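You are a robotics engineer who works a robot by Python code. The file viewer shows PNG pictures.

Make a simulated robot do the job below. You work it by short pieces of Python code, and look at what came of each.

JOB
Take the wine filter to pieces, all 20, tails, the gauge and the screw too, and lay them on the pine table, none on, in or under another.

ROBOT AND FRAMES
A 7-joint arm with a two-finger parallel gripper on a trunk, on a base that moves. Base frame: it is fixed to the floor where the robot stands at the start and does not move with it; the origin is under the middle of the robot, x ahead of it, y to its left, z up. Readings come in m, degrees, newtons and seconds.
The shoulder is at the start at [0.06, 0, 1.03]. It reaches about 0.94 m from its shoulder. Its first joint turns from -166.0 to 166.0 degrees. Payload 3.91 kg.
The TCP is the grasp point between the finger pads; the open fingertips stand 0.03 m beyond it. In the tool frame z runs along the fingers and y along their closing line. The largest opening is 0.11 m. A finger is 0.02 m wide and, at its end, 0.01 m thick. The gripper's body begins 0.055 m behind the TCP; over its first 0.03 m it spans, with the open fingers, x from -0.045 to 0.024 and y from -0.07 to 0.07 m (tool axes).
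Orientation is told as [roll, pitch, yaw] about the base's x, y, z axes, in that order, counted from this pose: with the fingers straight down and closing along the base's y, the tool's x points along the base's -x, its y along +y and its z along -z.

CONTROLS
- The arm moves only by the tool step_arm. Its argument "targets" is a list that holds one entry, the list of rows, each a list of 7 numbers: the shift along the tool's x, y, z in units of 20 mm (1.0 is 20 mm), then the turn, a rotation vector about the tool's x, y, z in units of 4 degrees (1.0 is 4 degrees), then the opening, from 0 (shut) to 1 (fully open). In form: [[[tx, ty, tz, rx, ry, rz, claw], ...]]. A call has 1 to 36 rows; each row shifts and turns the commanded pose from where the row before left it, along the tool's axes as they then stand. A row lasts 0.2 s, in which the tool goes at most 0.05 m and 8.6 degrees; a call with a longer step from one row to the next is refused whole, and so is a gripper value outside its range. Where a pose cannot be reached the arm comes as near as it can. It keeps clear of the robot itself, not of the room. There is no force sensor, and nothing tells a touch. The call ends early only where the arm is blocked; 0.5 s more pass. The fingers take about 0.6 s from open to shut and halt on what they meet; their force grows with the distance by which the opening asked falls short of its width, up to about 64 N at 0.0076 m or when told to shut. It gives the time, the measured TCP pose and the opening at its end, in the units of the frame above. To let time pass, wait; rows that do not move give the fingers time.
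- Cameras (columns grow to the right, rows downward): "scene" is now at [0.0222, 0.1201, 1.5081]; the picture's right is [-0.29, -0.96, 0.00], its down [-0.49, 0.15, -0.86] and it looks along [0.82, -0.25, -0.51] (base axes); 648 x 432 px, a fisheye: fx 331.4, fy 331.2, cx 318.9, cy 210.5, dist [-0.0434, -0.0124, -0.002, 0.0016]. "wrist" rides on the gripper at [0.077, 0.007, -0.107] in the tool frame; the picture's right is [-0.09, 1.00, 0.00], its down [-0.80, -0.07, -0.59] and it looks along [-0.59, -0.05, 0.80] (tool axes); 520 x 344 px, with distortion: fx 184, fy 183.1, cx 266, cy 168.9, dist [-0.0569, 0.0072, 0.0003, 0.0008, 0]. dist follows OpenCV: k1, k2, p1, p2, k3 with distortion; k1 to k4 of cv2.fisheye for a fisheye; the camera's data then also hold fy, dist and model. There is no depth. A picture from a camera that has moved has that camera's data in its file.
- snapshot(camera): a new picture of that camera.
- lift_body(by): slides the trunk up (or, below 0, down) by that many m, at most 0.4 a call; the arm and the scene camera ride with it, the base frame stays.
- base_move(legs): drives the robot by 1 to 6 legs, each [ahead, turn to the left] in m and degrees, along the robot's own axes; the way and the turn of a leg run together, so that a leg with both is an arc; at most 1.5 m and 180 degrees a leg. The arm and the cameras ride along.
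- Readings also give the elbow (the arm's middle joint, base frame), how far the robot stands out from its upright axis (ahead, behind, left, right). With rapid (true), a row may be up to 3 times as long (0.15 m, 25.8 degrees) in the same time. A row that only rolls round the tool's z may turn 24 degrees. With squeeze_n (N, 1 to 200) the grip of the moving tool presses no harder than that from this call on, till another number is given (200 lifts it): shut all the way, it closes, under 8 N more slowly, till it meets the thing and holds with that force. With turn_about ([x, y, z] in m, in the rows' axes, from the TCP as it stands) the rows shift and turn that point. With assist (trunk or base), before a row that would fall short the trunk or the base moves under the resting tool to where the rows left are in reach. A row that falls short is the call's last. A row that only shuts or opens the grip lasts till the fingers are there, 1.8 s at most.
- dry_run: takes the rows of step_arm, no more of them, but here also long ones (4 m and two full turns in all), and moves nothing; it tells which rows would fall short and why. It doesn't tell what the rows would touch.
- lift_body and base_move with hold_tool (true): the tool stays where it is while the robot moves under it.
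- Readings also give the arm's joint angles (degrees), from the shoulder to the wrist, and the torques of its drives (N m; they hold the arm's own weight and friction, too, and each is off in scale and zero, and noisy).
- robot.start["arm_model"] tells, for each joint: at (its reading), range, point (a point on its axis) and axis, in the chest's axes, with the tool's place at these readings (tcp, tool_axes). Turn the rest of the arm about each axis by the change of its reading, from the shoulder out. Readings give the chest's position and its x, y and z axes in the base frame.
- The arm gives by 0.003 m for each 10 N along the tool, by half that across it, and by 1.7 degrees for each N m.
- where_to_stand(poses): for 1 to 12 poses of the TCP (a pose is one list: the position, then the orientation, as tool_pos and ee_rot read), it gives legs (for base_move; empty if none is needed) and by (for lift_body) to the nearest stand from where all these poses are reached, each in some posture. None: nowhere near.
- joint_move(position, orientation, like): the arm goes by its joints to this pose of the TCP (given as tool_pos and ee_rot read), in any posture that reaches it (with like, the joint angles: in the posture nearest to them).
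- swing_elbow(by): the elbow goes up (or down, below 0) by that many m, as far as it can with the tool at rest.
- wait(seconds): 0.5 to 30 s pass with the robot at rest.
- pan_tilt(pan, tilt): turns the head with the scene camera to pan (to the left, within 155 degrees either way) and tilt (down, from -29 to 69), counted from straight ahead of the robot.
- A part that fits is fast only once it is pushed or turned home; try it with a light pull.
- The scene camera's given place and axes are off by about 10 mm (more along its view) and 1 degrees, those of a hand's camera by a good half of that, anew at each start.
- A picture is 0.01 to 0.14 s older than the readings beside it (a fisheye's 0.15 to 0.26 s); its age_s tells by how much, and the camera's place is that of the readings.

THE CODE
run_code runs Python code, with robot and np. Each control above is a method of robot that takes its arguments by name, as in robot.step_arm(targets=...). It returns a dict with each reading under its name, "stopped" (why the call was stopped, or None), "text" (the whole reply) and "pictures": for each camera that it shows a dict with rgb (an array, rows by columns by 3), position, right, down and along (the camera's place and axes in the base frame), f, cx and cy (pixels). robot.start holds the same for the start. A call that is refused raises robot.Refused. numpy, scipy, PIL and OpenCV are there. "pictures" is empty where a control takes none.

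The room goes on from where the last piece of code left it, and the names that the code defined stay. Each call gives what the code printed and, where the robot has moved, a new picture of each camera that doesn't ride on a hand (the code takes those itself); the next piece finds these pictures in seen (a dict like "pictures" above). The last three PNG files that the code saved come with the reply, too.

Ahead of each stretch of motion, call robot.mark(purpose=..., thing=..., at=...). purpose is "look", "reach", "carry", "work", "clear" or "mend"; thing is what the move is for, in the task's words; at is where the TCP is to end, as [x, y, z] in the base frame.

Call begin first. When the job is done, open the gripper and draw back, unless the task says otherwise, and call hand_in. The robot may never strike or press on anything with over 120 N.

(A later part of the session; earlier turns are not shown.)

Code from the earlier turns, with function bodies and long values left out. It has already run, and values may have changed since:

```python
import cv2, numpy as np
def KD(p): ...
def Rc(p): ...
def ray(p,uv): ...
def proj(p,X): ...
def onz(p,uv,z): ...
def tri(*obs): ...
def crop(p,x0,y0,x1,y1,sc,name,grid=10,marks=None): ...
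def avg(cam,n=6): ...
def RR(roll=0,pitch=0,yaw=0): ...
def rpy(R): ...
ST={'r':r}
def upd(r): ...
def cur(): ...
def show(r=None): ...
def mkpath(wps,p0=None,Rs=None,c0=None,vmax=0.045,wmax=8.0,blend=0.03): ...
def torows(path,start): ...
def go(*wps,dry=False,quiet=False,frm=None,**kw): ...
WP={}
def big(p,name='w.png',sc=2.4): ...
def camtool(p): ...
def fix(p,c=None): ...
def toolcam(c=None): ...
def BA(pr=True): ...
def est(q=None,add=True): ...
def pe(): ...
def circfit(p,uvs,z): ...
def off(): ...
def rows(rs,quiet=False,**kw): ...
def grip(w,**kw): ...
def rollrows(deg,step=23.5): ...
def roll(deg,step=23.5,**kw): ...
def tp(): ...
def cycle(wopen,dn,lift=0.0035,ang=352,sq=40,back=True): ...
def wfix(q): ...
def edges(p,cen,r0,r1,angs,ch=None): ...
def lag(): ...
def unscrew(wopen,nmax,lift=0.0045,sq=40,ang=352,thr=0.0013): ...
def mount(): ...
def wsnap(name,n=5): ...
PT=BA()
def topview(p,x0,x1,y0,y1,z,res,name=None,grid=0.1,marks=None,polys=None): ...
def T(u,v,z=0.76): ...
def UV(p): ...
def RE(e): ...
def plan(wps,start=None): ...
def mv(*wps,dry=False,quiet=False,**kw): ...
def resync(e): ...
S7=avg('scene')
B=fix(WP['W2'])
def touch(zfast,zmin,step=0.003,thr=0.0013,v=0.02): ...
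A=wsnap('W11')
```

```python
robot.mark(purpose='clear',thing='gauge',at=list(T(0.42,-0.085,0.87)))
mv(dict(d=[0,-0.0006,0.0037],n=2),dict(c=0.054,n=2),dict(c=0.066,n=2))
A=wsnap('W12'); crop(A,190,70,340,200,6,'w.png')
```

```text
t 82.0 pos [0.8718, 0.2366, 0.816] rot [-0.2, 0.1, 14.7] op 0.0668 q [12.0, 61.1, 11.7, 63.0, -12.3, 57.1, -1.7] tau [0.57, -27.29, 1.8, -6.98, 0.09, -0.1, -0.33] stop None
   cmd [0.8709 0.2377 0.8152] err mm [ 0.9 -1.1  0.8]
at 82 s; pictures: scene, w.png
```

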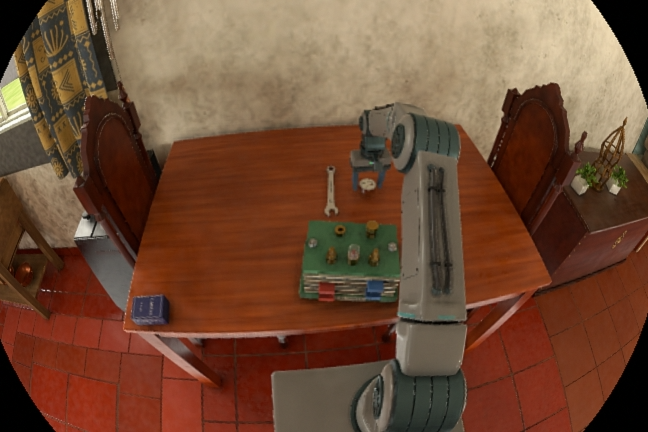

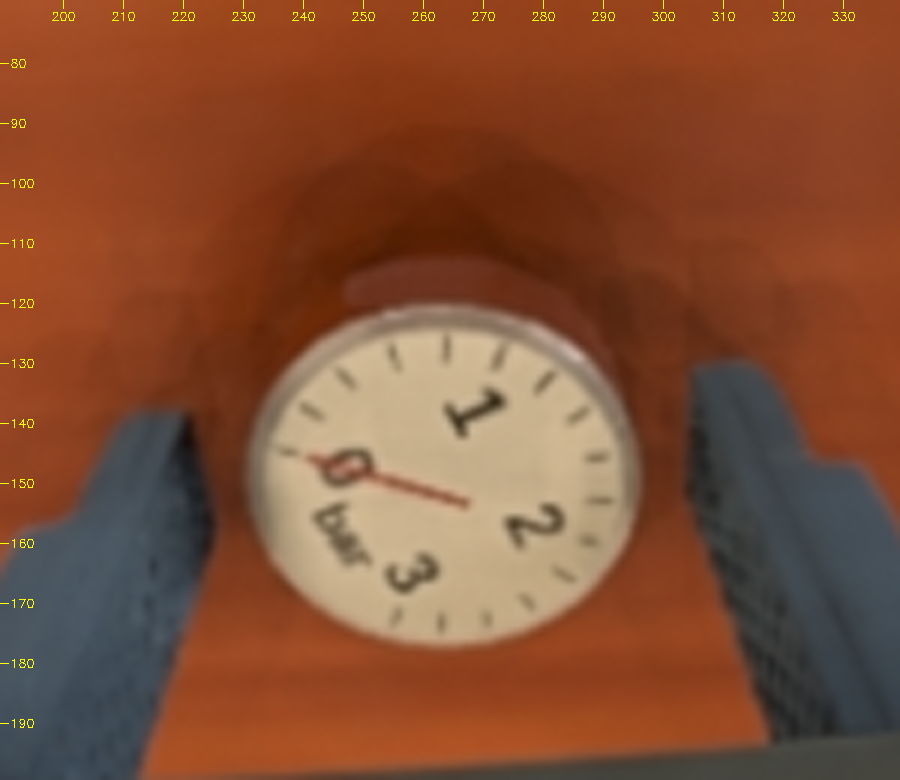

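```python
P=PT['screw']
mv(dict(d=[0,0,0.035],v=0.03),quiet=True)
robot.mark(purpose='reach',thing='screw',at=[P[0],P[1],0.933])
wps=[dict(p=T(0.36,-0.075,0.96),yaw=-45,c=0.055),dict(p=[P[0],P[1],0.975],yaw=-160,c=0.042)]
mv(*wps)
A=wsnap('W13'); crop(A,170,40,370,205,6,'w.png',marks=proj(A,np.array([PT[k] for k in ('screw','rodR','rodL','hFR','hFL','glass','tailR','tailL','hNR')])))
```

```text
t 88.4 pos [0.6148, 0.2294, 0.9759] rot [-0.2, 0.0, -159.9] op 0.0422 q [-20.5, 14.4, -27.0, 119.7, 9.2, 47.9, 160.7] tau [-0.12, -13.47, -0.55, -6.31, 0.04, -0.19, -0.25] stop None
   cmd [0.6127 0.2304 0.975 ] err mm [ 2.1 -1.   0.9]
at 88 s; pictures: scene, w.png
```

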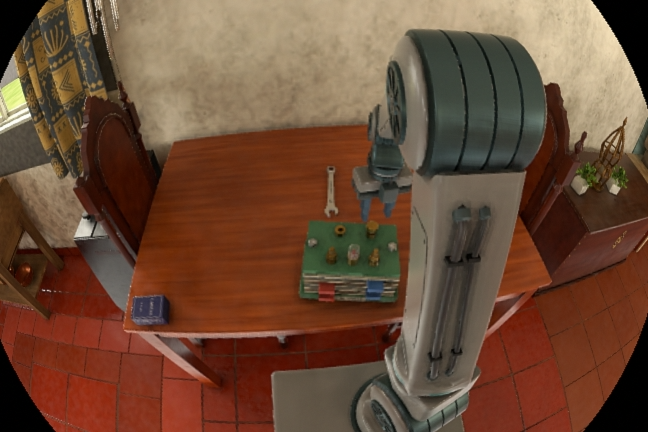

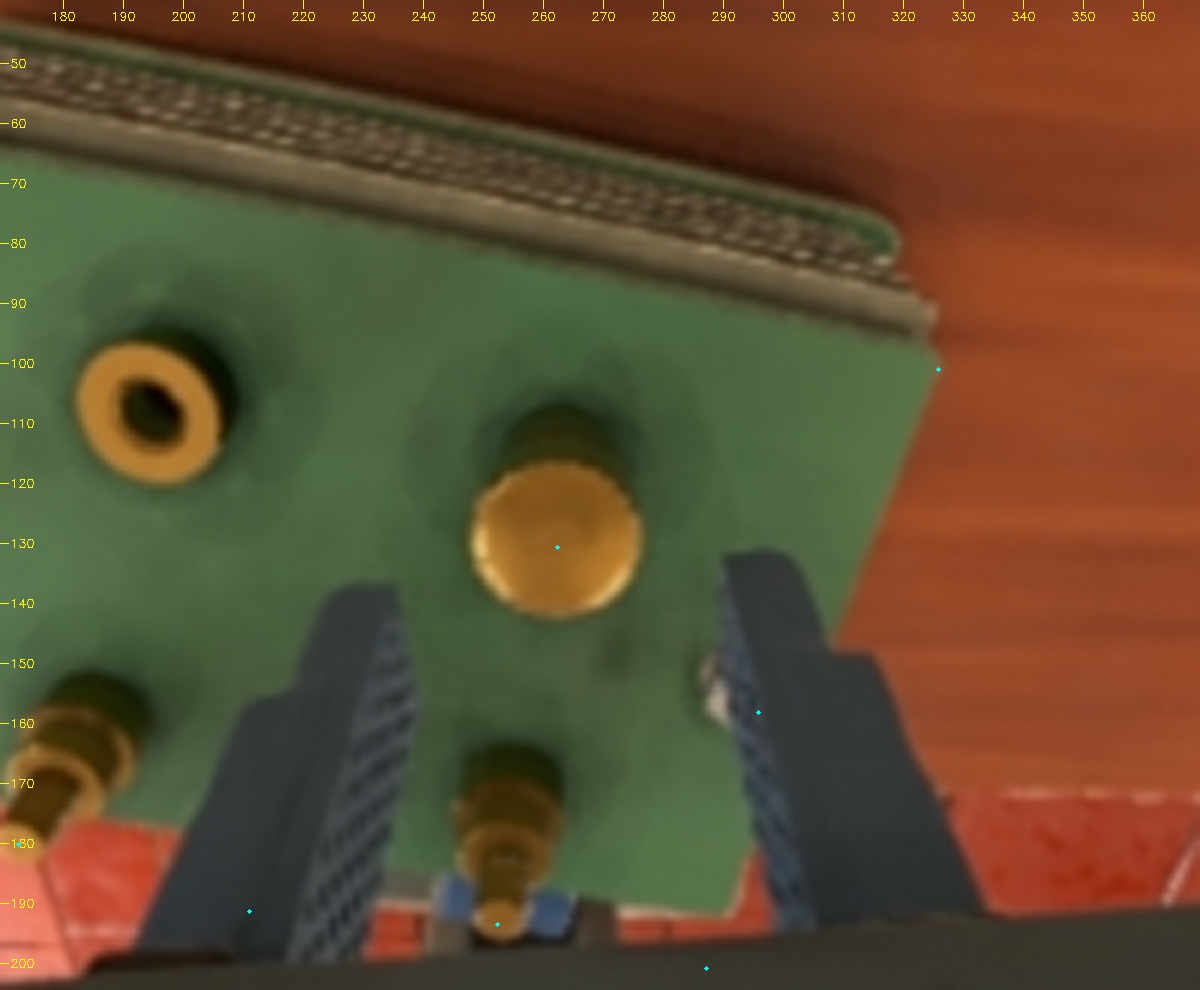

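```python
def reach(target,v=0.022,**kw):
    err=tp()-ST['cmd'][0]; return mv(dict(p=np.array(target)-0.7*err*[1,1,0.5],v=v,**kw))
def cycle(wopen,dn,lift=0.0045,ang=352,sq=40,back=True,dxy=(0,0)):
    c=wopen/0.11; rs=[]
    if back:
        d=ST['cmd'][1].T@np.array([dxy[0],dxy[1],-dn])/0.02
        ST['claw']=c; rs=[[*d,0,0,0,c]]+rollrows(-ang); ST['e'][0]-=ang
    r=rows(rs+[[0,0,0,0,0,0,0]],quiet=True,squeeze_n=sq); p0=tp(); op=ST['r']['opening']
    if r['stopped']: return
    rows([[0,0,-lift/0.02,0,0,0,0]]+rollrows(ang),quiet=True); ST['e'][0]+=ang
    r=ST['r']; print('grip',p0,'op %.4f ->'%op,tp(),'rise %.1f lag %.1f op %.4f'%((tp()[2]-p0[2])*1e3,lag()*1e3,r['opening']),r['ee_rot'],r['joint torques'],r['joint angles'][6],r['stopped'])
def unscrew(wopen,nmax,lift=0.0045,sq=40,ang=352,thr=0.0013,dn=None):
    for i in range(nmax):
        cycle(wopen,lag() if dn is None else dn,lift=lift,sq=sq,ang=ang)
        if lag()<thr or ST['r']['stopped']: print('free?'); return True
    return False
reach([0.6133,0.2305,0.933])
print(robot.dry_run(targets=[rollrows(352)])['text'])
robot.mark(purpose='work',thing='screw',at=[0.6133,0.2305,0.937])
cycle(0.038,0,lift=0.004,back=False)
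A=wsnap('W14'); crop(A,190,70,340,200,6,'w.png')
```

```text
t 89.3 pos [0.6125, 0.2299, 0.9342] rot [-0.2, 0.0, -159.9] op 0.0422 q [-19.1, 18.8, -25.7, 122.3, 12.6, 41.5, 157.7] tau [0.19, -14.97, -1.07, -5.4, -0.01, -0.24, -0.29] stop None
   cmd [0.6119 0.2312 0.9327] err mm [ 0.6 -1.3  1.5]
every row is in reach
grip [0.6123 0.2304 0.9342] op 0.0252 -> [0.6109 0.2306 0.9355] rise 1.3 lag 1.2 op 0.0252 [-0.1, -0.1, -167.9] [-0.02, -15.8, 3.33, -7.52, -0.16, -0.29, -0.32] -159.6 None
at 94 s; pictures: scene, w.png
```

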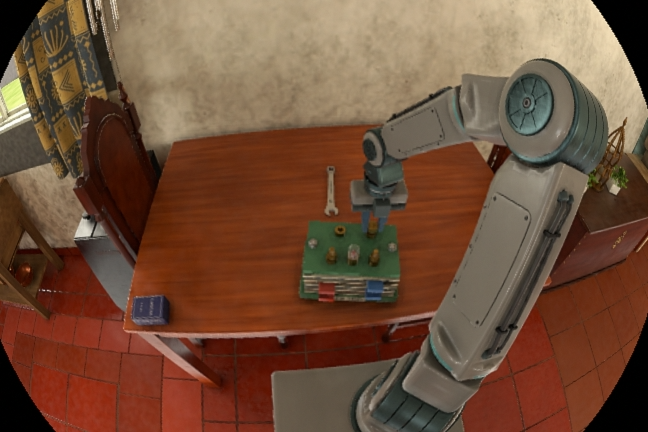

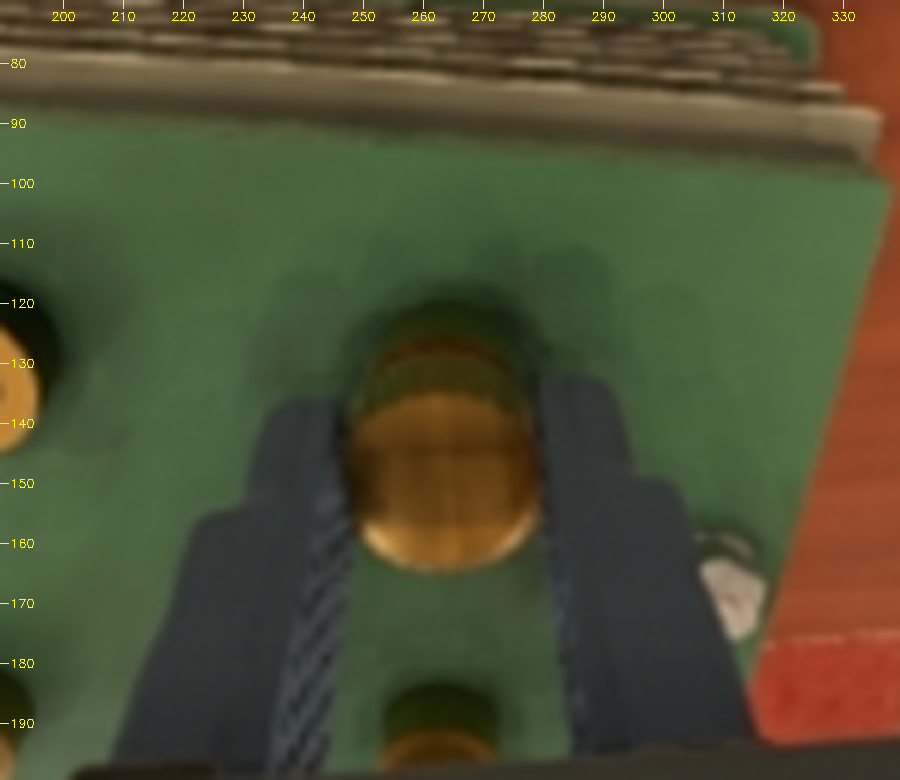

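```python
def cycle(wopen,dn,lift=0.0045,ang=352,sq=40,back=True,dxy=(0,0)):
    c=wopen/0.11; rs=[]
    if back:
        d=ST['cmd'][1].T@np.array([dxy[0],dxy[1],-dn])/0.02
        ST['claw']=c; rs=[[*d,0,0,0,c]]+rollrows(-ang); ST['e'][0]-=ang
    r=rows(rs+[[0,0,0,0,0,0,0]],quiet=True,squeeze_n=sq); p0=tp(); op=ST['r']['opening']; l0=lag()
    if r['stopped']: return 0
    rows([[0,0,-(lift-l0)/0.02,0,0,0,0]]+rollrows(ang),quiet=True); ST['e'][0]+=ang
    r=ST['r']; print('grip',p0,'op %.4f ->'%op,tp(),'rise %.1f lag %.1f op %.4f'%((tp()[2]-p0[2])*1e3,lag()*1e3,r['opening']),r['ee_rot'],r['joint torques'],r['joint angles'][6],r['stopped'])
    return tp()[2]-p0[2]
def unscrew(wopen,nmax,lift=0.0045,sq=40,ang=352,thr=0.003):
    for i in range(nmax):
        rise=cycle(wopen,lag(),lift=lift,sq=sq,ang=ang)
        if rise>thr or ST['r']['stopped']: print('free?'); return True
    return False
unscrew(0.038,5)
```

```text
grip [0.6122 0.2308 0.9363] op 0.0254 -> [0.6112 0.2295 0.9375] rise 1.2 lag 3.3 op 0.0254 [0.0, -0.2, -167.6] [-0.02, -18.0, 3.92, -10.29, -0.21, -0.69, -0.33] -161.8 None
grip [0.6116 0.2296 0.9371] op 0.0252 -> [0.6113 0.231  0.9399] rise 2.8 lag 1.7 op 0.0252 [-0.1, 0.0, -167.4] [1.43, -17.35, 2.29, -8.36, -0.49, 0.0, -0.35] -163.3 None
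grip [0.6126 0.2314 0.9424] op 0.0252 -> [0.612  0.2312 0.9421] rise -0.3 lag 4.8 op 0.0249 [-0.1, -0.3, -167.4] [1.55, -19.79, 2.14, -10.72, -0.72, 0.06, -0.32] -166.0 None
grip [0.6125 0.2313 0.9424] op 0.0253 -> [0.6111 0.2304 0.948 ] rise 5.6 lag -1.1 op 0.0253 [0.0, 0.0, -167.9] [0.52, -14.73, 2.22, -5.78, 0.0, -0.24, -0.32] -168.1 None
free?
at 126 s; pictures: scene
```

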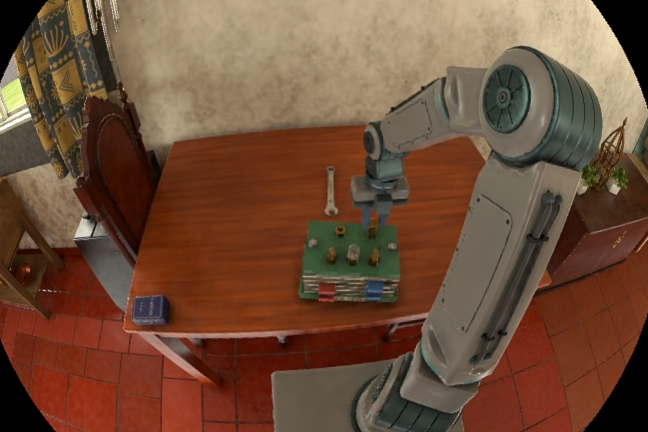

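```python
print(ST['e'])
robot.mark(purpose='carry',thing='screw',at=list(T(0.35,-0.115,0.813)))
mv(dict(d=[0,0,0.012],v=0.008),dict(d=[0,0,0.028],v=0.02),dict(p=T(0.30,-0.10,0.98),yaw=115),dict(p=T(0.35,-0.115,0.90),yaw=55),dict(p=T(0.35,-0.115,0.835),yaw=15))
A=wsnap('W15'); crop(A,190,70,340,200,6,'w.png')
```

```text
[192.   0.   0.]
t 132.1 pos [0.8087, 0.1922, 0.8368] rot [0.2, 0.0, 15.1] op 0.0253 q [5.4, 49.5, -6.9, 83.2, 7.4, 47.8, -17.3] tau [0.61, -25.07, -0.22, -6.73, -0.02, -0.02, -0.33] stop None
   cmd [0.8091 0.1938 0.835 ] err mm [-0.4 -1.6  1.8]
at 132 s; pictures: scene, w.png
```

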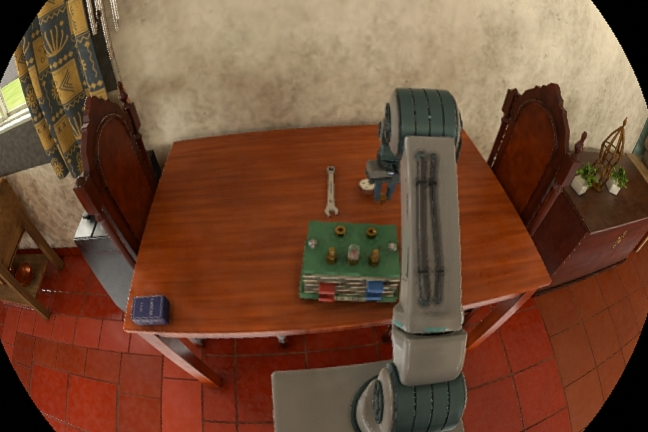

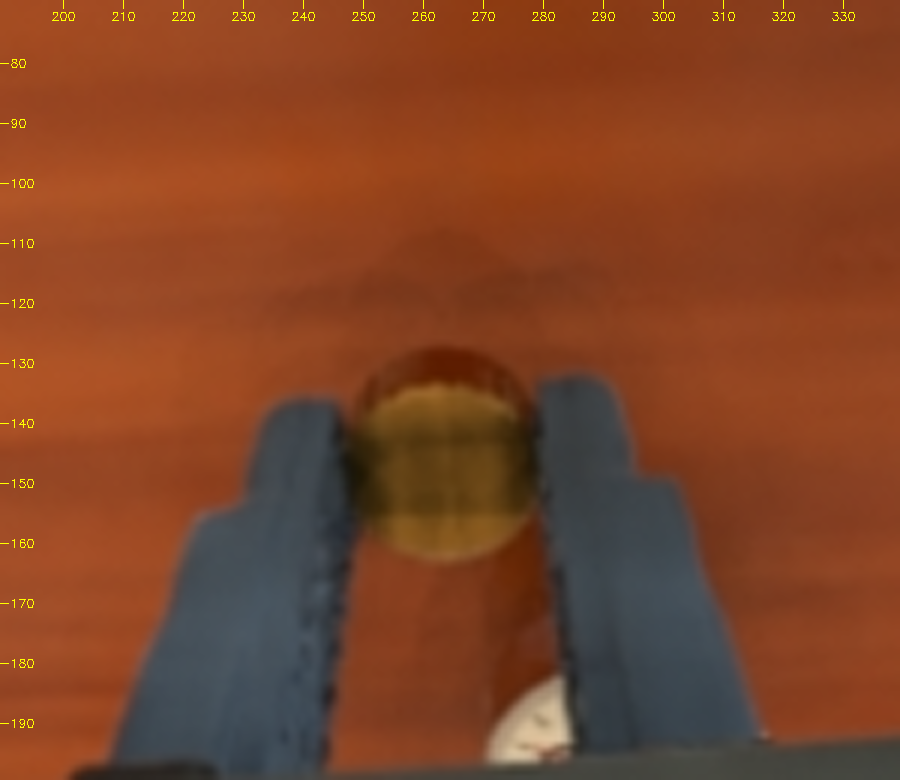

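```python
def tau(): return np.array(ST['r']['joint torques'])
def touch(zfast,zmin,step=0.003,v=0.02,thr=1.6):
    p=ST['cmd'][0].copy()
    if zfast<p[2]:
        p[2]=zfast; mv(dict(p=p,v=v),quiet=True)
    t0=tau(); l0=lag(); print('z %.4f lag %.1f'%(tp()[2],lag()*1e3),t0)
    while ST['cmd'][0][2]>zmin:
        mv(dict(d=[0,0,-step]),quiet=True); print('z %.4f lag %.1f'%(tp()[2],lag()*1e3),tau())
        if (tau()-t0)[1]+(tau()-t0)[3]>thr and l0-lag()>0.0007: return l0-lag()
    return None
ov=touch(0.818,0.800); print(ov)
```

```text
z 0.8201 lag -2.1 [  0.03 -25.96  -0.42  -5.97   0.07  -0.21  -0.32]
z 0.8163 lag -1.3 [  0.24 -25.47  -0.3   -6.03   0.09  -0.18  -0.3 ]
z 0.8135 lag -1.5 [  0.24 -24.71  -0.35  -5.82   0.08  -0.17  -0.29]
z 0.8135 lag -4.5 [  0.24 -20.78  -0.13  -4.95   0.08  -0.4   -0.27]
0.0023999999999996247
at 134 s; pictures: scene
```

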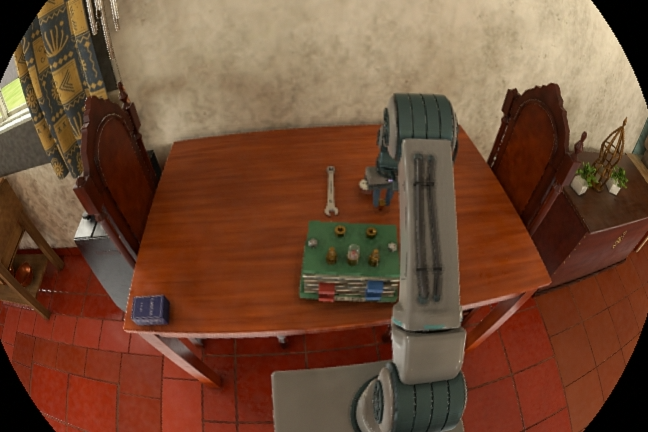

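```python
def release(w0,up=0.003,extra=0.016,name='w.png'):
    mv(dict(d=[0,0,up],n=1),dict(c=w0+0.005,n=2),dict(c=w0+extra,n=2),quiet=True)
    A=wsnap('rel'); crop(A,190,70,340,200,5,name)
robot.mark(purpose='clear',thing='screw',at=list(T(0.35,-0.115,0.85)))
release(0.026,up=0.003,name='w0.png')
mv(dict(d=[0,0,0.03],v=0.03),quiet=True)
P=PT['glass']
robot.mark(purpose='reach',thing='sight glass',at=[P[0],P[1],0.946])
mv(dict(p=T(0.31,-0.09,0.97),yaw=-45,c=0.04),dict(p=[P[0],P[1],0.988],yaw=-150,c=0.036))
A=wsnap('W16'); crop(A,170,40,370,205,6,'w.png',marks=proj(A,np.array([PT[k] for k in ('rodR','rodL','hFR','hFL','glass','tailR','tailL','hNR','hNL')])))
```

```text
t 140.6 pos [0.5366, 0.2675, 0.9873] rot [-0.2, 0.1, -150.2] op 0.0363 q [-51.9, 4.8, -48.4, 130.2, 5.1, 46.8, 162.9] tau [0.23, -8.19, 0.04, -6.12, 0.16, -0.04, -0.32] stop None
   cmd [0.5357 0.2692 0.988 ] err mm [ 0.9 -1.7 -0.7]
at 141 s; pictures: scene, w0.png, w.png
```

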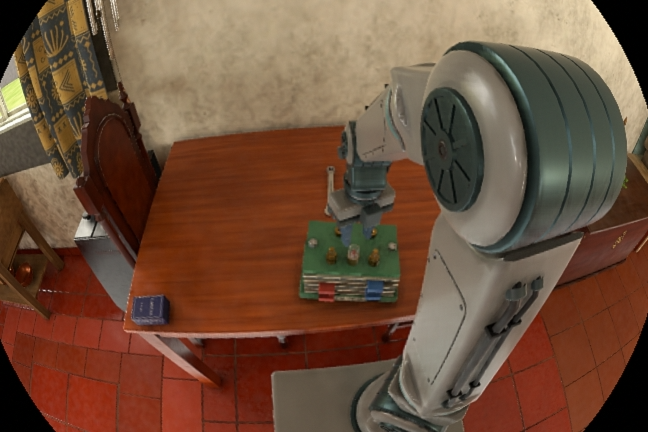

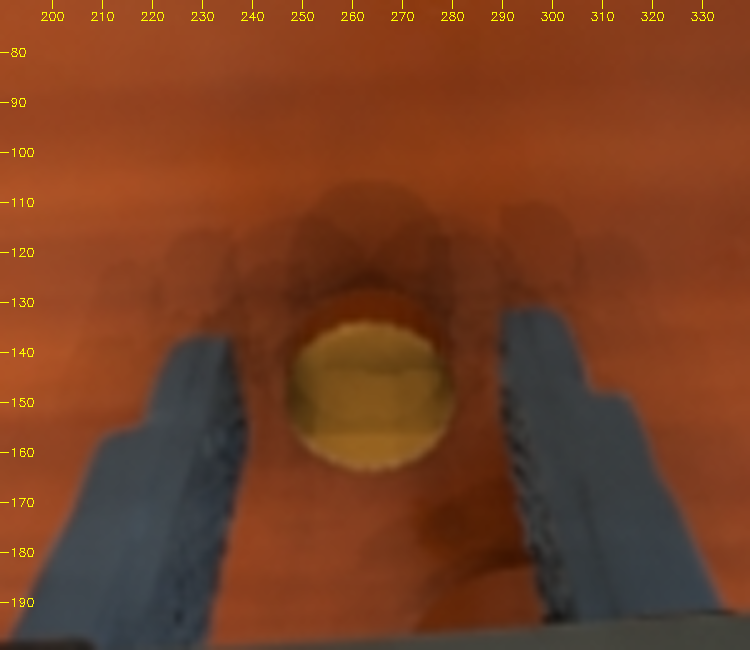

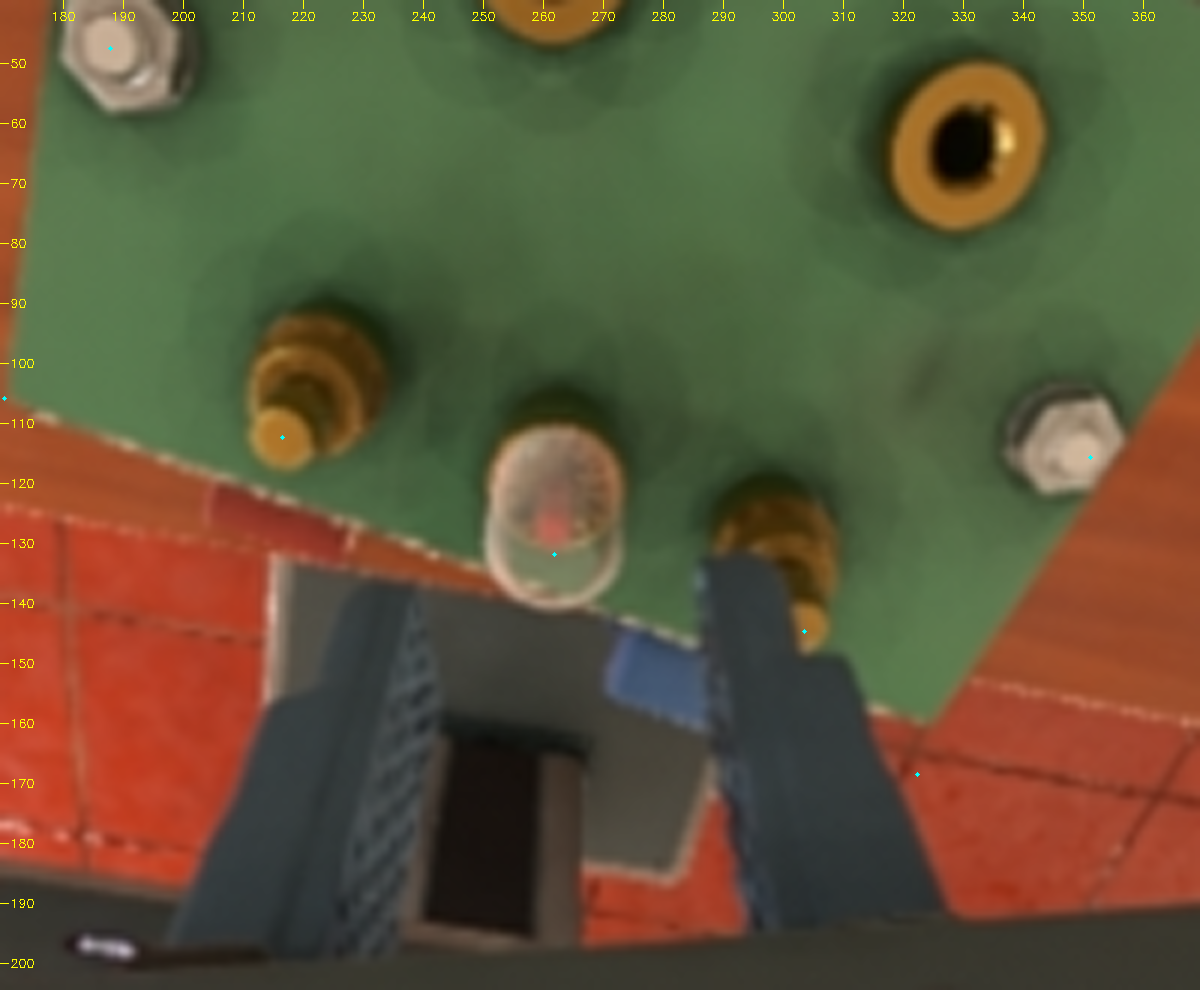

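```python
reach([0.5354,0.2690,0.9435])
print(robot.dry_run(targets=[rollrows(350)])['text'])
robot.mark(purpose='work',thing='sight glass',at=[0.5354,0.269,0.948])
rise=cycle(0.034,0,lift=0.004,back=False,sq=25,ang=350)
A=wsnap('W17'); crop(A,190,70,340,200,6,'w.png')
```

```text
t 141.6 pos [0.5348, 0.2687, 0.945] rot [-0.2, 0.0, -150.1] op 0.0363 q [-48.0, 11.5, -46.1, 133.4, 13.4, 39.5, 154.8] tau [0.39, -9.97, -0.53, -5.36, 0.13, -0.23, -0.32] stop None
   cmd [0.5347 0.2702 0.9437] err mm [ 0.1 -1.5  1.3]
every row is in reach
grip [0.5349 0.2692 0.9452] op 0.0205 -> [0.5348 0.2681 0.9515] rise 6.3 lag -2.3 op 0.0205 [0.0, 0.0, -160.2] [-0.02, -10.11, 0.87, -5.92, 0.01, -0.21, -0.27] -173.1 None
at 147 s; pictures: scene, w.png
```

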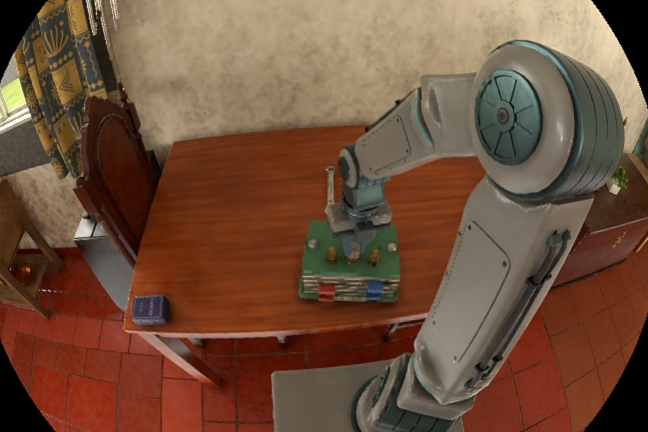

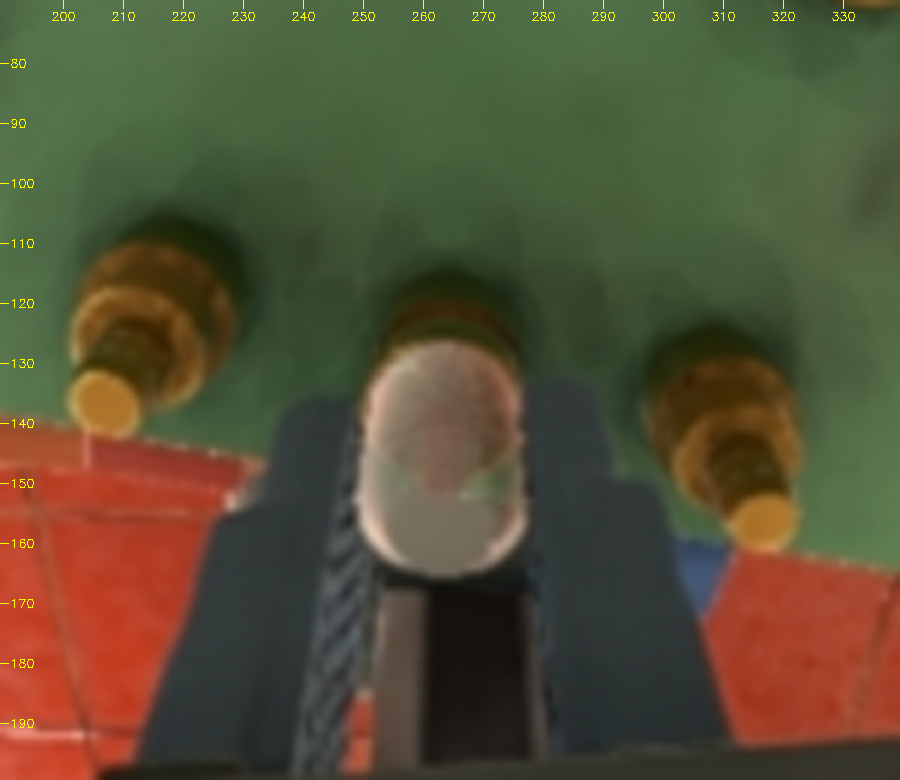

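```python
robot.mark(purpose='carry',thing='sight glass',at=list(T(0.35,-0.05,0.82)))
mv(dict(d=[0,0,0.008],v=0.004))
A=wsnap('W18'); crop(A,190,70,340,200,6,'w.png')
```

```text
t 148.2 pos [0.5352, 0.2679, 0.9579] rot [-0.2, -0.1, -160.3] op 0.0205 q [32.0, 8.4, 40.0, 132.5, -8.0, 41.3, -173.4] tau [-0.08, -10.73, 1.17, -5.79, 0.13, -0.06, -0.3] stop None
   cmd [0.5347 0.2702 0.9572] err mm [ 0.5 -2.3  0.7]
at 148 s; pictures: scene, w.png
```

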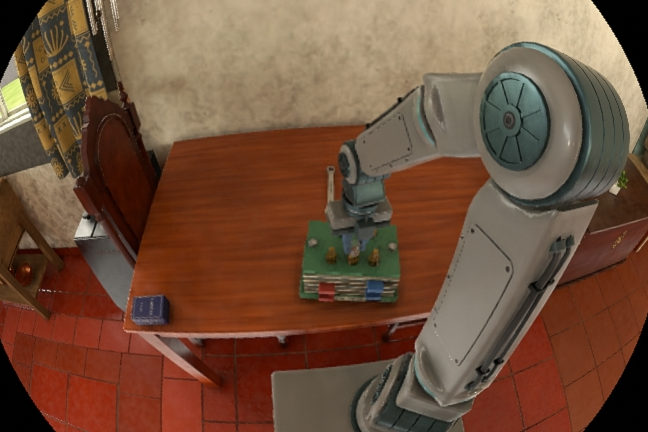

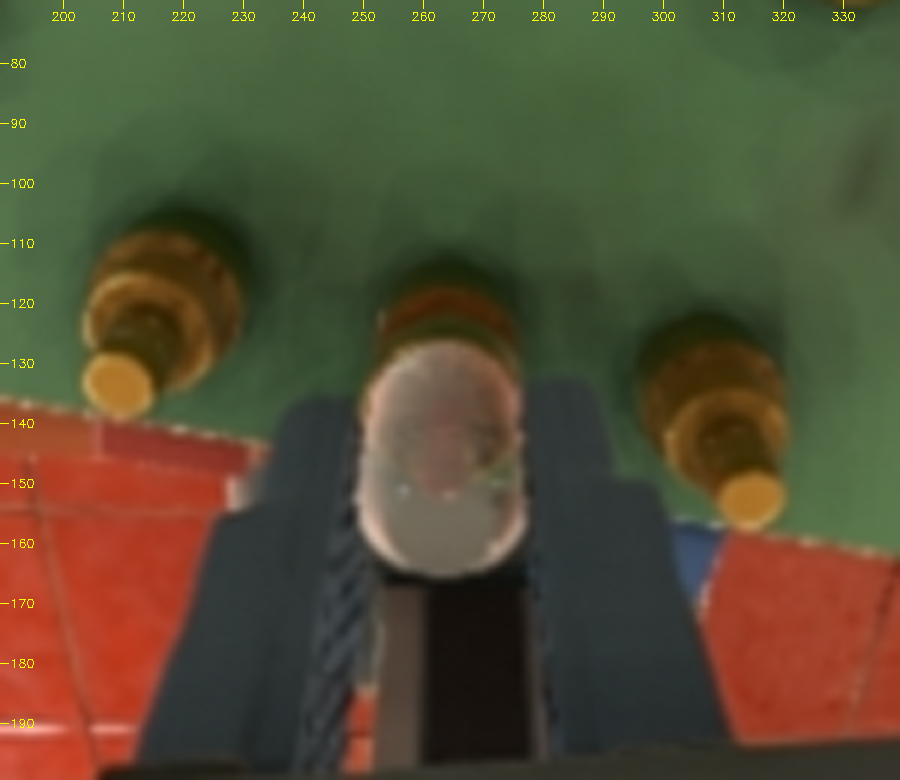

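```python
mv(dict(d=[0,0,0.008],v=0.008),dict(d=[0,0,0.03],v=0.02),dict(p=T(0.29,-0.045,0.99),yaw=115),dict(p=T(0.35,-0.05,0.91),yaw=55),dict(p=T(0.35,-0.05,0.845),yaw=15))
ov=touch(0.826,0.805); print(ov)
```

```text
t 154.2 pos [0.7952, 0.2551, 0.8453] rot [0.2, 0.0, 14.6] op 0.0205 q [8.9, 47.8, 8.2, 85.0, -7.9, 47.7, -0.1] tau [-0.34, -24.8, 1.2, -6.47, 0.15, -0.03, -0.26] stop None
   cmd [0.795  0.2572 0.845 ] err mm [ 0.2 -2.1  0.3]
z 0.8262 lag -0.2 [ -0.03 -25.58   1.19  -6.15   0.    -0.19  -0.25]
z 0.8244 lag -1.4 [ -0.04 -25.3    1.21  -6.37   0.04  -0.18  -0.28]
z 0.8206 lag -0.6 [ -0.24 -24.88   1.26  -6.41   0.05  -0.07  -0.25]
z 0.8206 lag -3.6 [ -0.36 -21.83   1.03  -5.47   0.04  -0.33  -0.26]
0.0033999999999996255
at 156 s; pictures: scene
```

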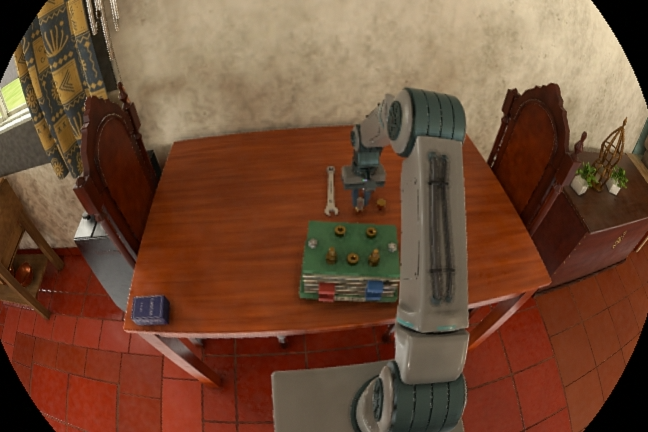

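```python
robot.mark(purpose='clear',thing='sight glass',at=list(T(0.35,-0.05,0.86)))
release(0.021,up=0.003,name='w0.png')
mv(dict(d=[0,0,0.035],v=0.03),quiet=True)
P=PT['tailR']
robot.mark(purpose='reach',thing='right tail',at=[P[0],P[1],0.929])
mv(dict(p=T(0.31,-0.05,0.965),yaw=-45,c=0.036),dict(p=[P[0],P[1],0.975],yaw=-150,c=0.034))
A=wsnap('W19'); crop(A,170,40,370,205,6,'w.png',marks=proj(A,np.array([PT[k] for k in ('rodR','rodL','hFR','hFL','tailR','tailL','hNR','hNL')])))
```

```text
t 163.2 pos [0.5375, 0.2207, 0.9764] rot [-0.1, 0.2, -150.3] op 0.0344 q [-24.3, 3.5, -27.5, 132.8, 2.6, 43.9, 157.8] tau [0.55, -9.22, 0.2, -6.27, 0.15, -0.05, -0.33] stop None
   cmd [0.5375 0.2231 0.975 ] err mm [ 0.  -2.4  1.4]
at 163 s; pictures: scene, w0.png, w.png
```

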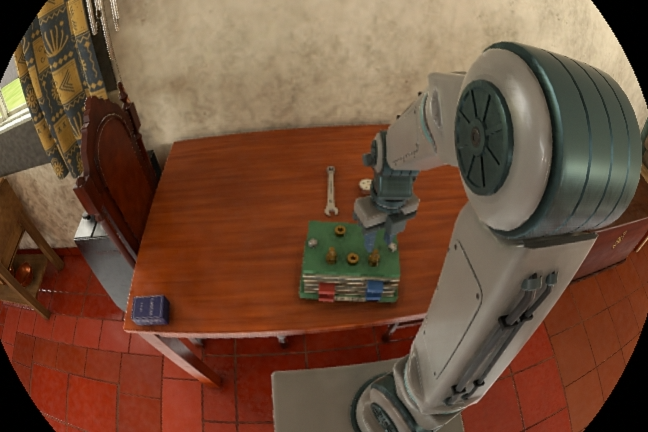

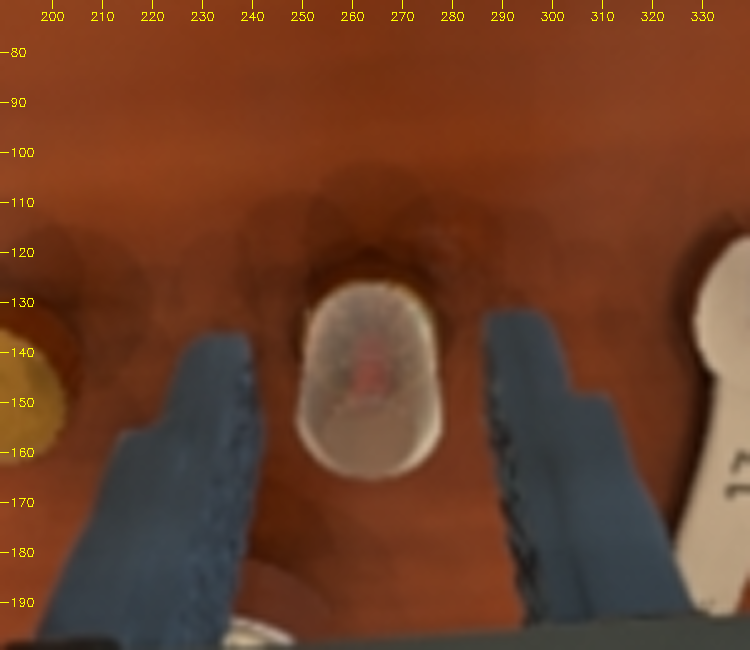

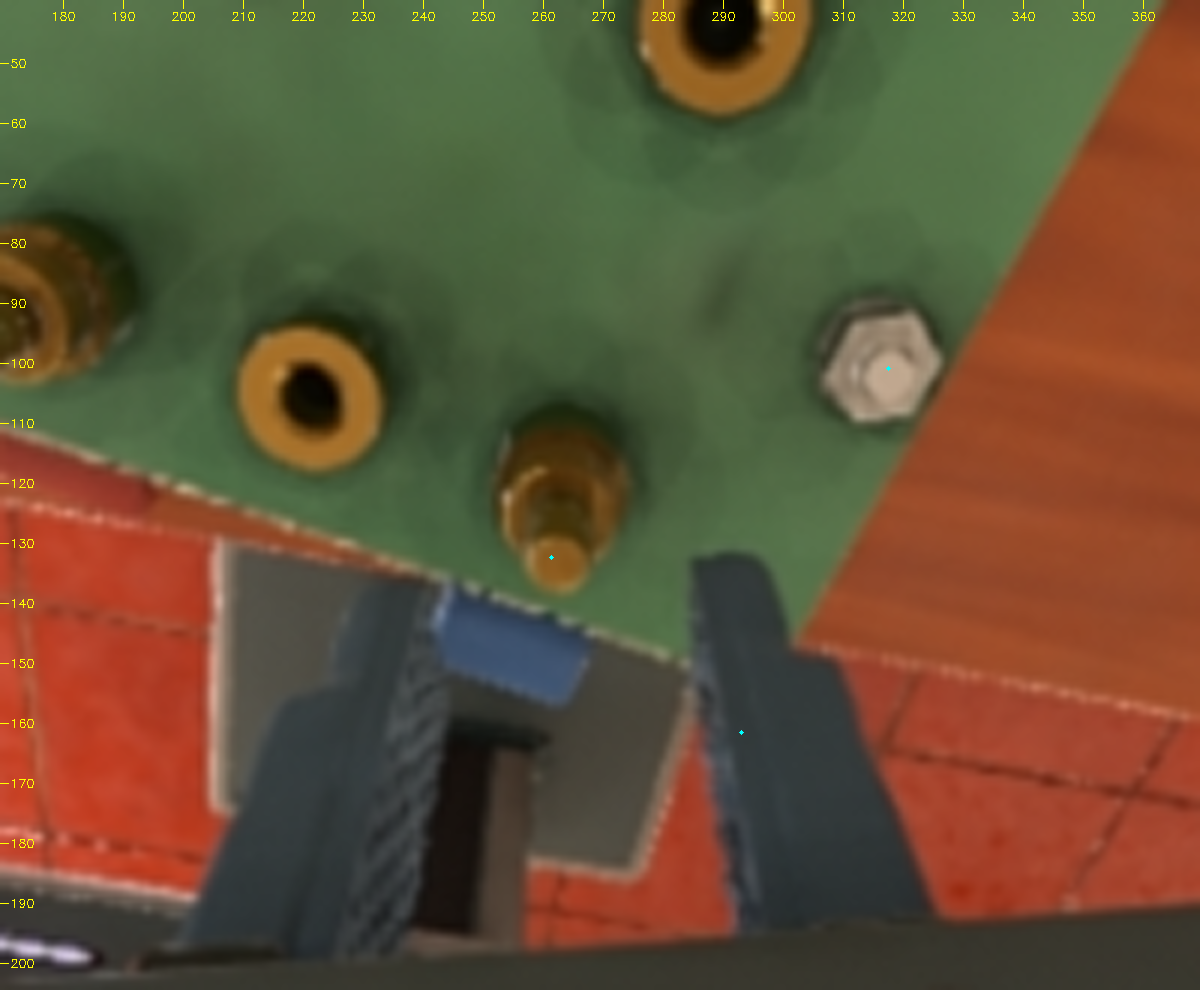

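```python
reach([0.5373,0.2226,0.9285])
robot.mark(purpose='work',thing='right tail',at=[0.5373,0.2226,0.933])
grip(0,squeeze_n=40); z0=tp()[2]
A=wsnap('W20'); crop(A,190,70,340,200,5,'w0.png')
rows([[0,0,-(0.0045-lag())/0.02,0,0,0,0]]+rollrows(115)); ST['e'][0]+=115
print('rise',tp()[2]-z0,lag())
A=wsnap('W21'); crop(A,190,70,340,200,5,'w.png')
```

```text
t 164.3 pos [0.5375, 0.222, 0.9299] rot [-0.2, 0.2, -150.3] op 0.0344 q [-22.5, 10.0, -26.5, 135.9, 8.0, 35.3, 152.6] tau [-0.19, -11.65, -0.17, -4.79, -0.03, -0.24, -0.23] stop None
   cmd [0.5373 0.2243 0.928 ] err mm [ 0.2 -2.3  1.9]
t 165.3 pos [0.5372, 0.2222, 0.9297] rot [-0.2, 0.2, -150.3] op 0.0173 q [-22.5, 10.0, -26.5, 136.0, 8.1, 35.3, 152.6] tau [-0.41, -11.33, -0.28, -5.18, -0.02, -0.15, -0.25] stop None
t 167.0 pos [0.5368, 0.2219, 0.9364] rot [0.1, -0.2, -35.1] op 0.0172 q [-8.2, 8.3, -10.9, 135.5, 2.6, 36.2, 43.1] tau [-0.12, -11.23, 0.23, -5.41, 0.02, -0.08, -0.22] stop None
rise 0.006700000000000039 -0.002200000000000202
at 167 s; pictures: scene, w0.png, w.png
```

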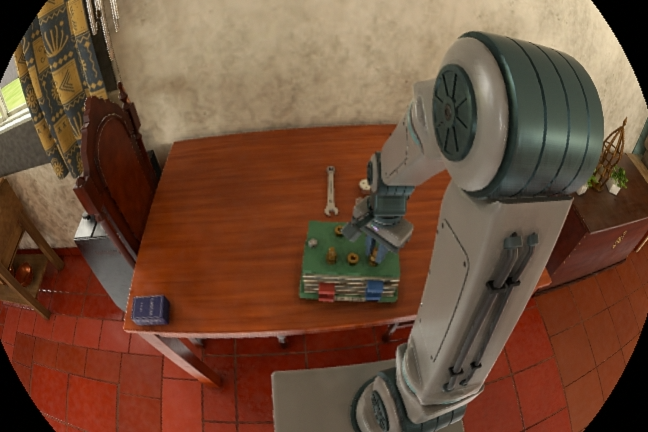

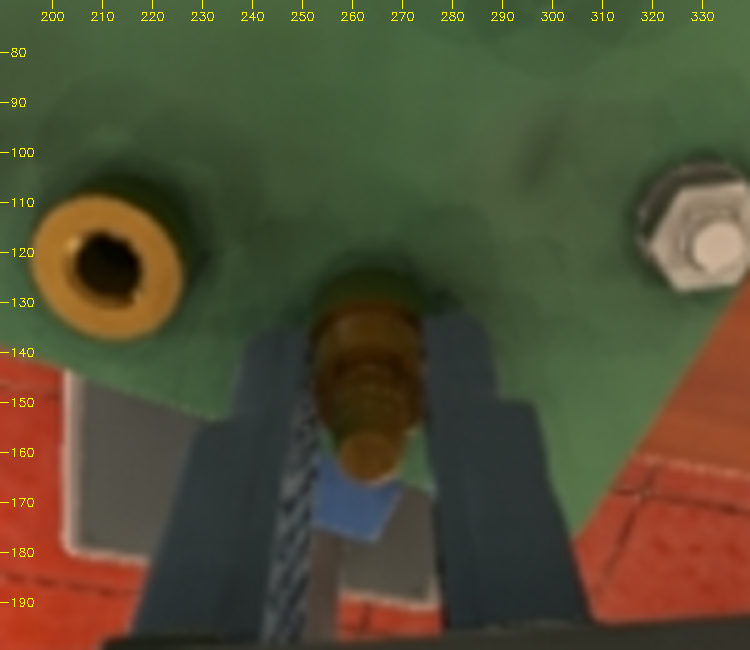

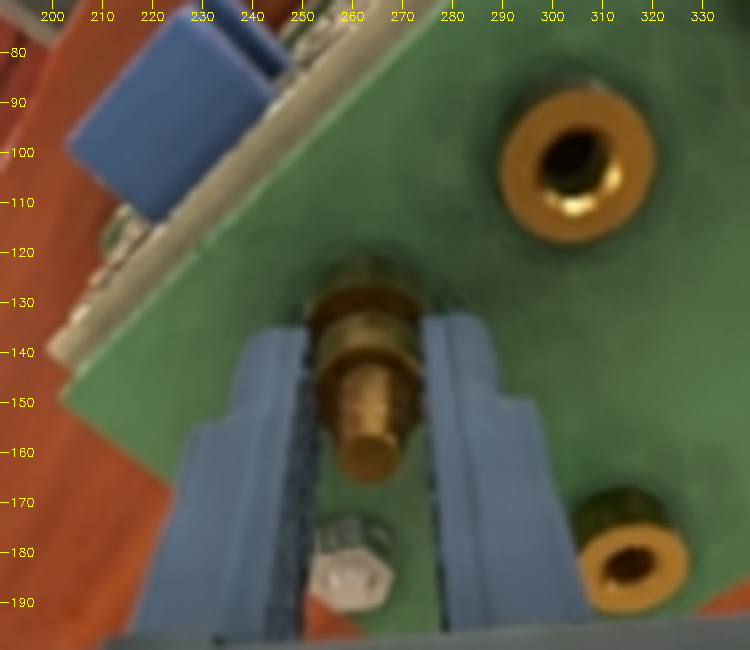

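```python
robot.mark(purpose='carry',thing='right tail',at=list(T(0.29,-0.115,0.805)))
mv(dict(d=[0,0,0.014],v=0.008),dict(d=[0,0,0.022],v=0.022),dict(p=T(0.285,-0.11,0.97),yaw=-115),dict(p=T(0.29,-0.115,0.83),yaw=-162))
ov=touch(0.8075,0.795); print(ov)
```

```text
t 171.3 pos [0.7497, 0.1789, 0.8319] rot [-0.4, 0.0, -162.0] op 0.0172 q [-10.1, 46.8, -29.8, 97.8, 31.7, 44.2, 139.4] tau [-0.1, -23.05, -3.17, -4.96, -0.02, -0.21, -0.32] stop None
   cmd [0.7506 0.1808 0.83  ] err mm [-0.9 -1.9  1.9]
z 0.8083 lag -0.8 [  0.13 -23.7   -2.95  -4.85   0.1   -0.23  -0.32]
z 0.8063 lag -1.8 [  0.2  -22.86  -2.99  -5.2    0.06  -0.08  -0.24]
z 0.8047 lag -3.2 [  0.66 -19.75  -2.07  -4.36   0.2   -0.47  -0.33]
0.0023999999999997357
at 173 s; pictures: scene
```

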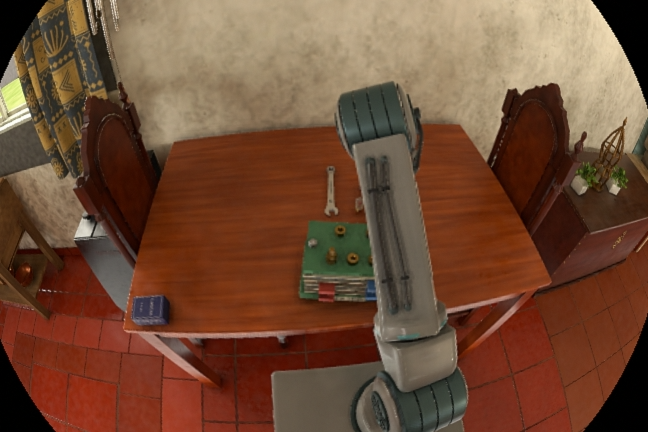

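```python
robot.mark(purpose='clear',thing='right tail',at=list(T(0.29,-0.115,0.85)))
release(0.018,up=0.002,name='w0.png')
mv(dict(d=[0,0,0.04],v=0.03),quiet=True)
P=PT['tailL']
robot.mark(purpose='reach',thing='left tail',at=[P[0],P[1],0.929])
mv(dict(p=T(0.28,-0.10,0.965),yaw=-152),dict(p=[P[0],P[1]+0.001,0.972],yaw=-138,c=0.034))
A=wsnap('W22'); crop(A,170,40,370,205,6,'w.png',marks=proj(A,np.array([PT[k] for k in ('rodR','rodL','hFR','hFL','tailL','hNL')])))
```

```text
t 177.4 pos [0.5324, 0.3127, 0.9724] rot [0.0, -0.1, -138.2] op 0.0341 q [-43.2, 7.8, -32.4, 129.2, 5.9, 44.4, 157.8] tau [0.45, -10.65, -0.05, -6.06, 0.11, -0.04, -0.33] stop None
   cmd [0.5327 0.3155 0.972 ] err mm [-0.3 -2.8  0.4]
at 177 s; pictures: scene, w0.png, w.png
```

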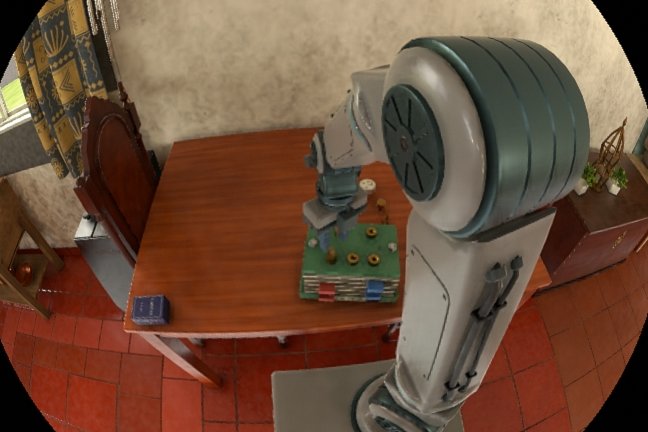

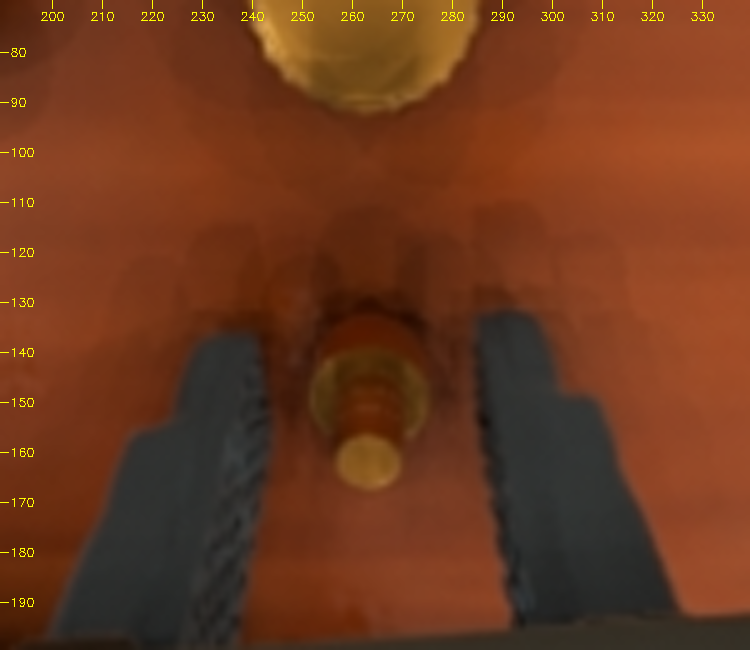

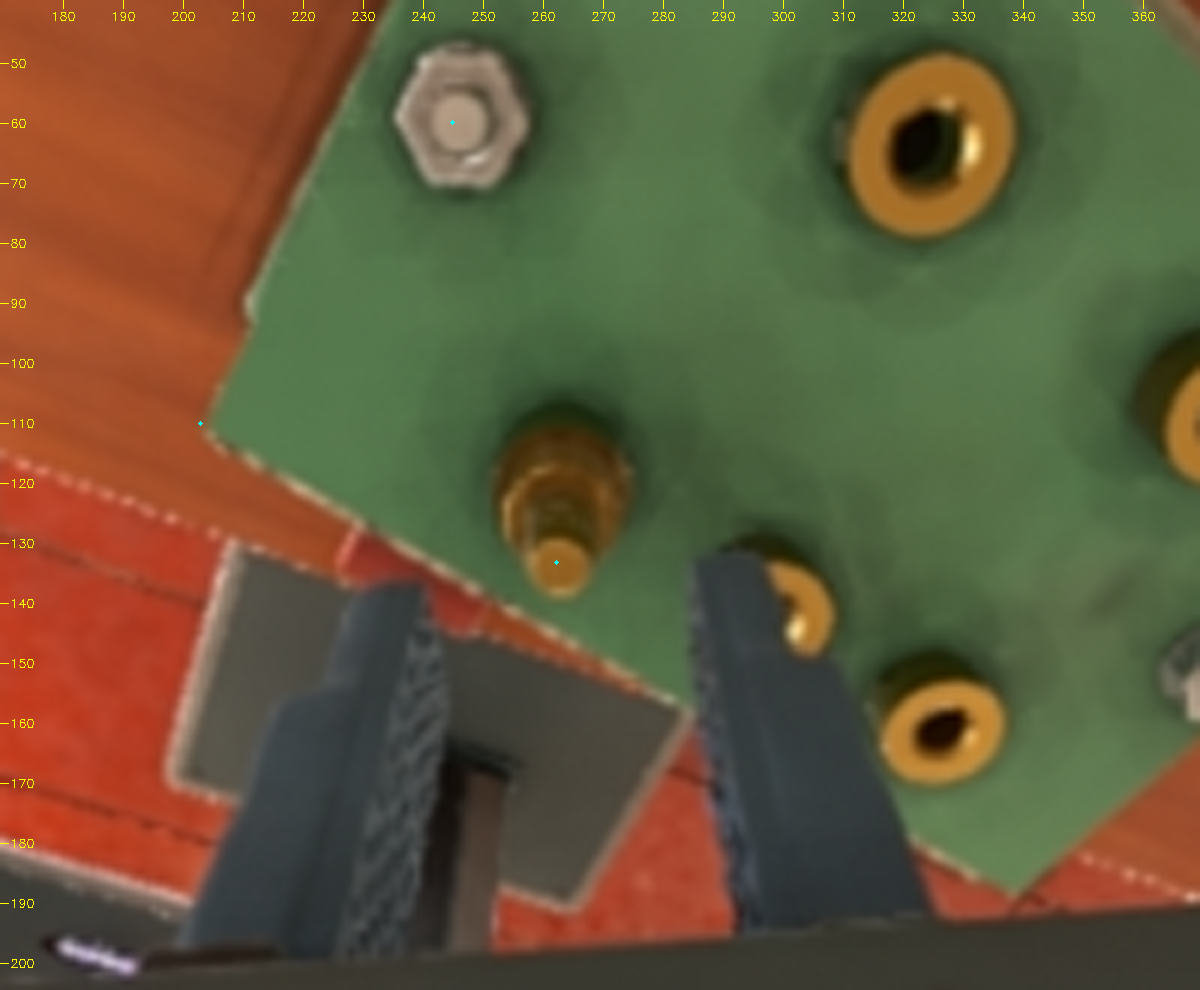

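```python
reach([0.5324,0.3140,0.9285])
robot.mark(purpose='work',thing='left tail',at=[0.5324,0.314,0.934])
grip(0,squeeze_n=40); z0=tp()[2]
rows([[0,0,-(0.0045-lag())/0.02,0,0,0,0]]); print('rise',tp()[2]-z0,lag())
if tp()[2]-z0<0.003:
    roll(115); ST['e'][0]+=115; print('rise after turn',tp()[2]-z0,lag())
A=wsnap('W23'); crop(A,190,70,340,200,5,'w.png')
```

```text
t 178.2 pos [0.5332, 0.3161, 0.9298] rot [-0.1, -0.2, -138.3] op 0.0341 q [-40.8, 13.9, -30.6, 131.4, 11.7, 37.4, 152.5] tau [-0.29, -12.73, -0.93, -4.97, -0.02, -0.14, -0.24] stop None
   cmd [0.5326 0.316  0.9284] err mm [0.6 0.1 1.4]
t 179.2 pos [0.5328, 0.3156, 0.9298] rot [-0.3, -0.2, -138.1] op 0.0171 q [-40.6, 13.8, -30.5, 131.5, 11.7, 37.4, 152.0] tau [1.2, -12.44, -1.32, -4.69, -0.29, -0.26, -0.29] stop None
t 179.9 pos [0.5341, 0.3155, 0.9356] rot [-0.2, -0.2, -138.1] op 0.0172 q [-41.0, 13.0, -30.9, 131.2, 10.8, 38.4, 152.9] tau [-0.13, -12.05, -0.67, -5.66, 0.07, -0.04, -0.26] stop None
rise 0.005800000000000027 -0.00130000000000019
at 180 s; pictures: scene, w.png
```

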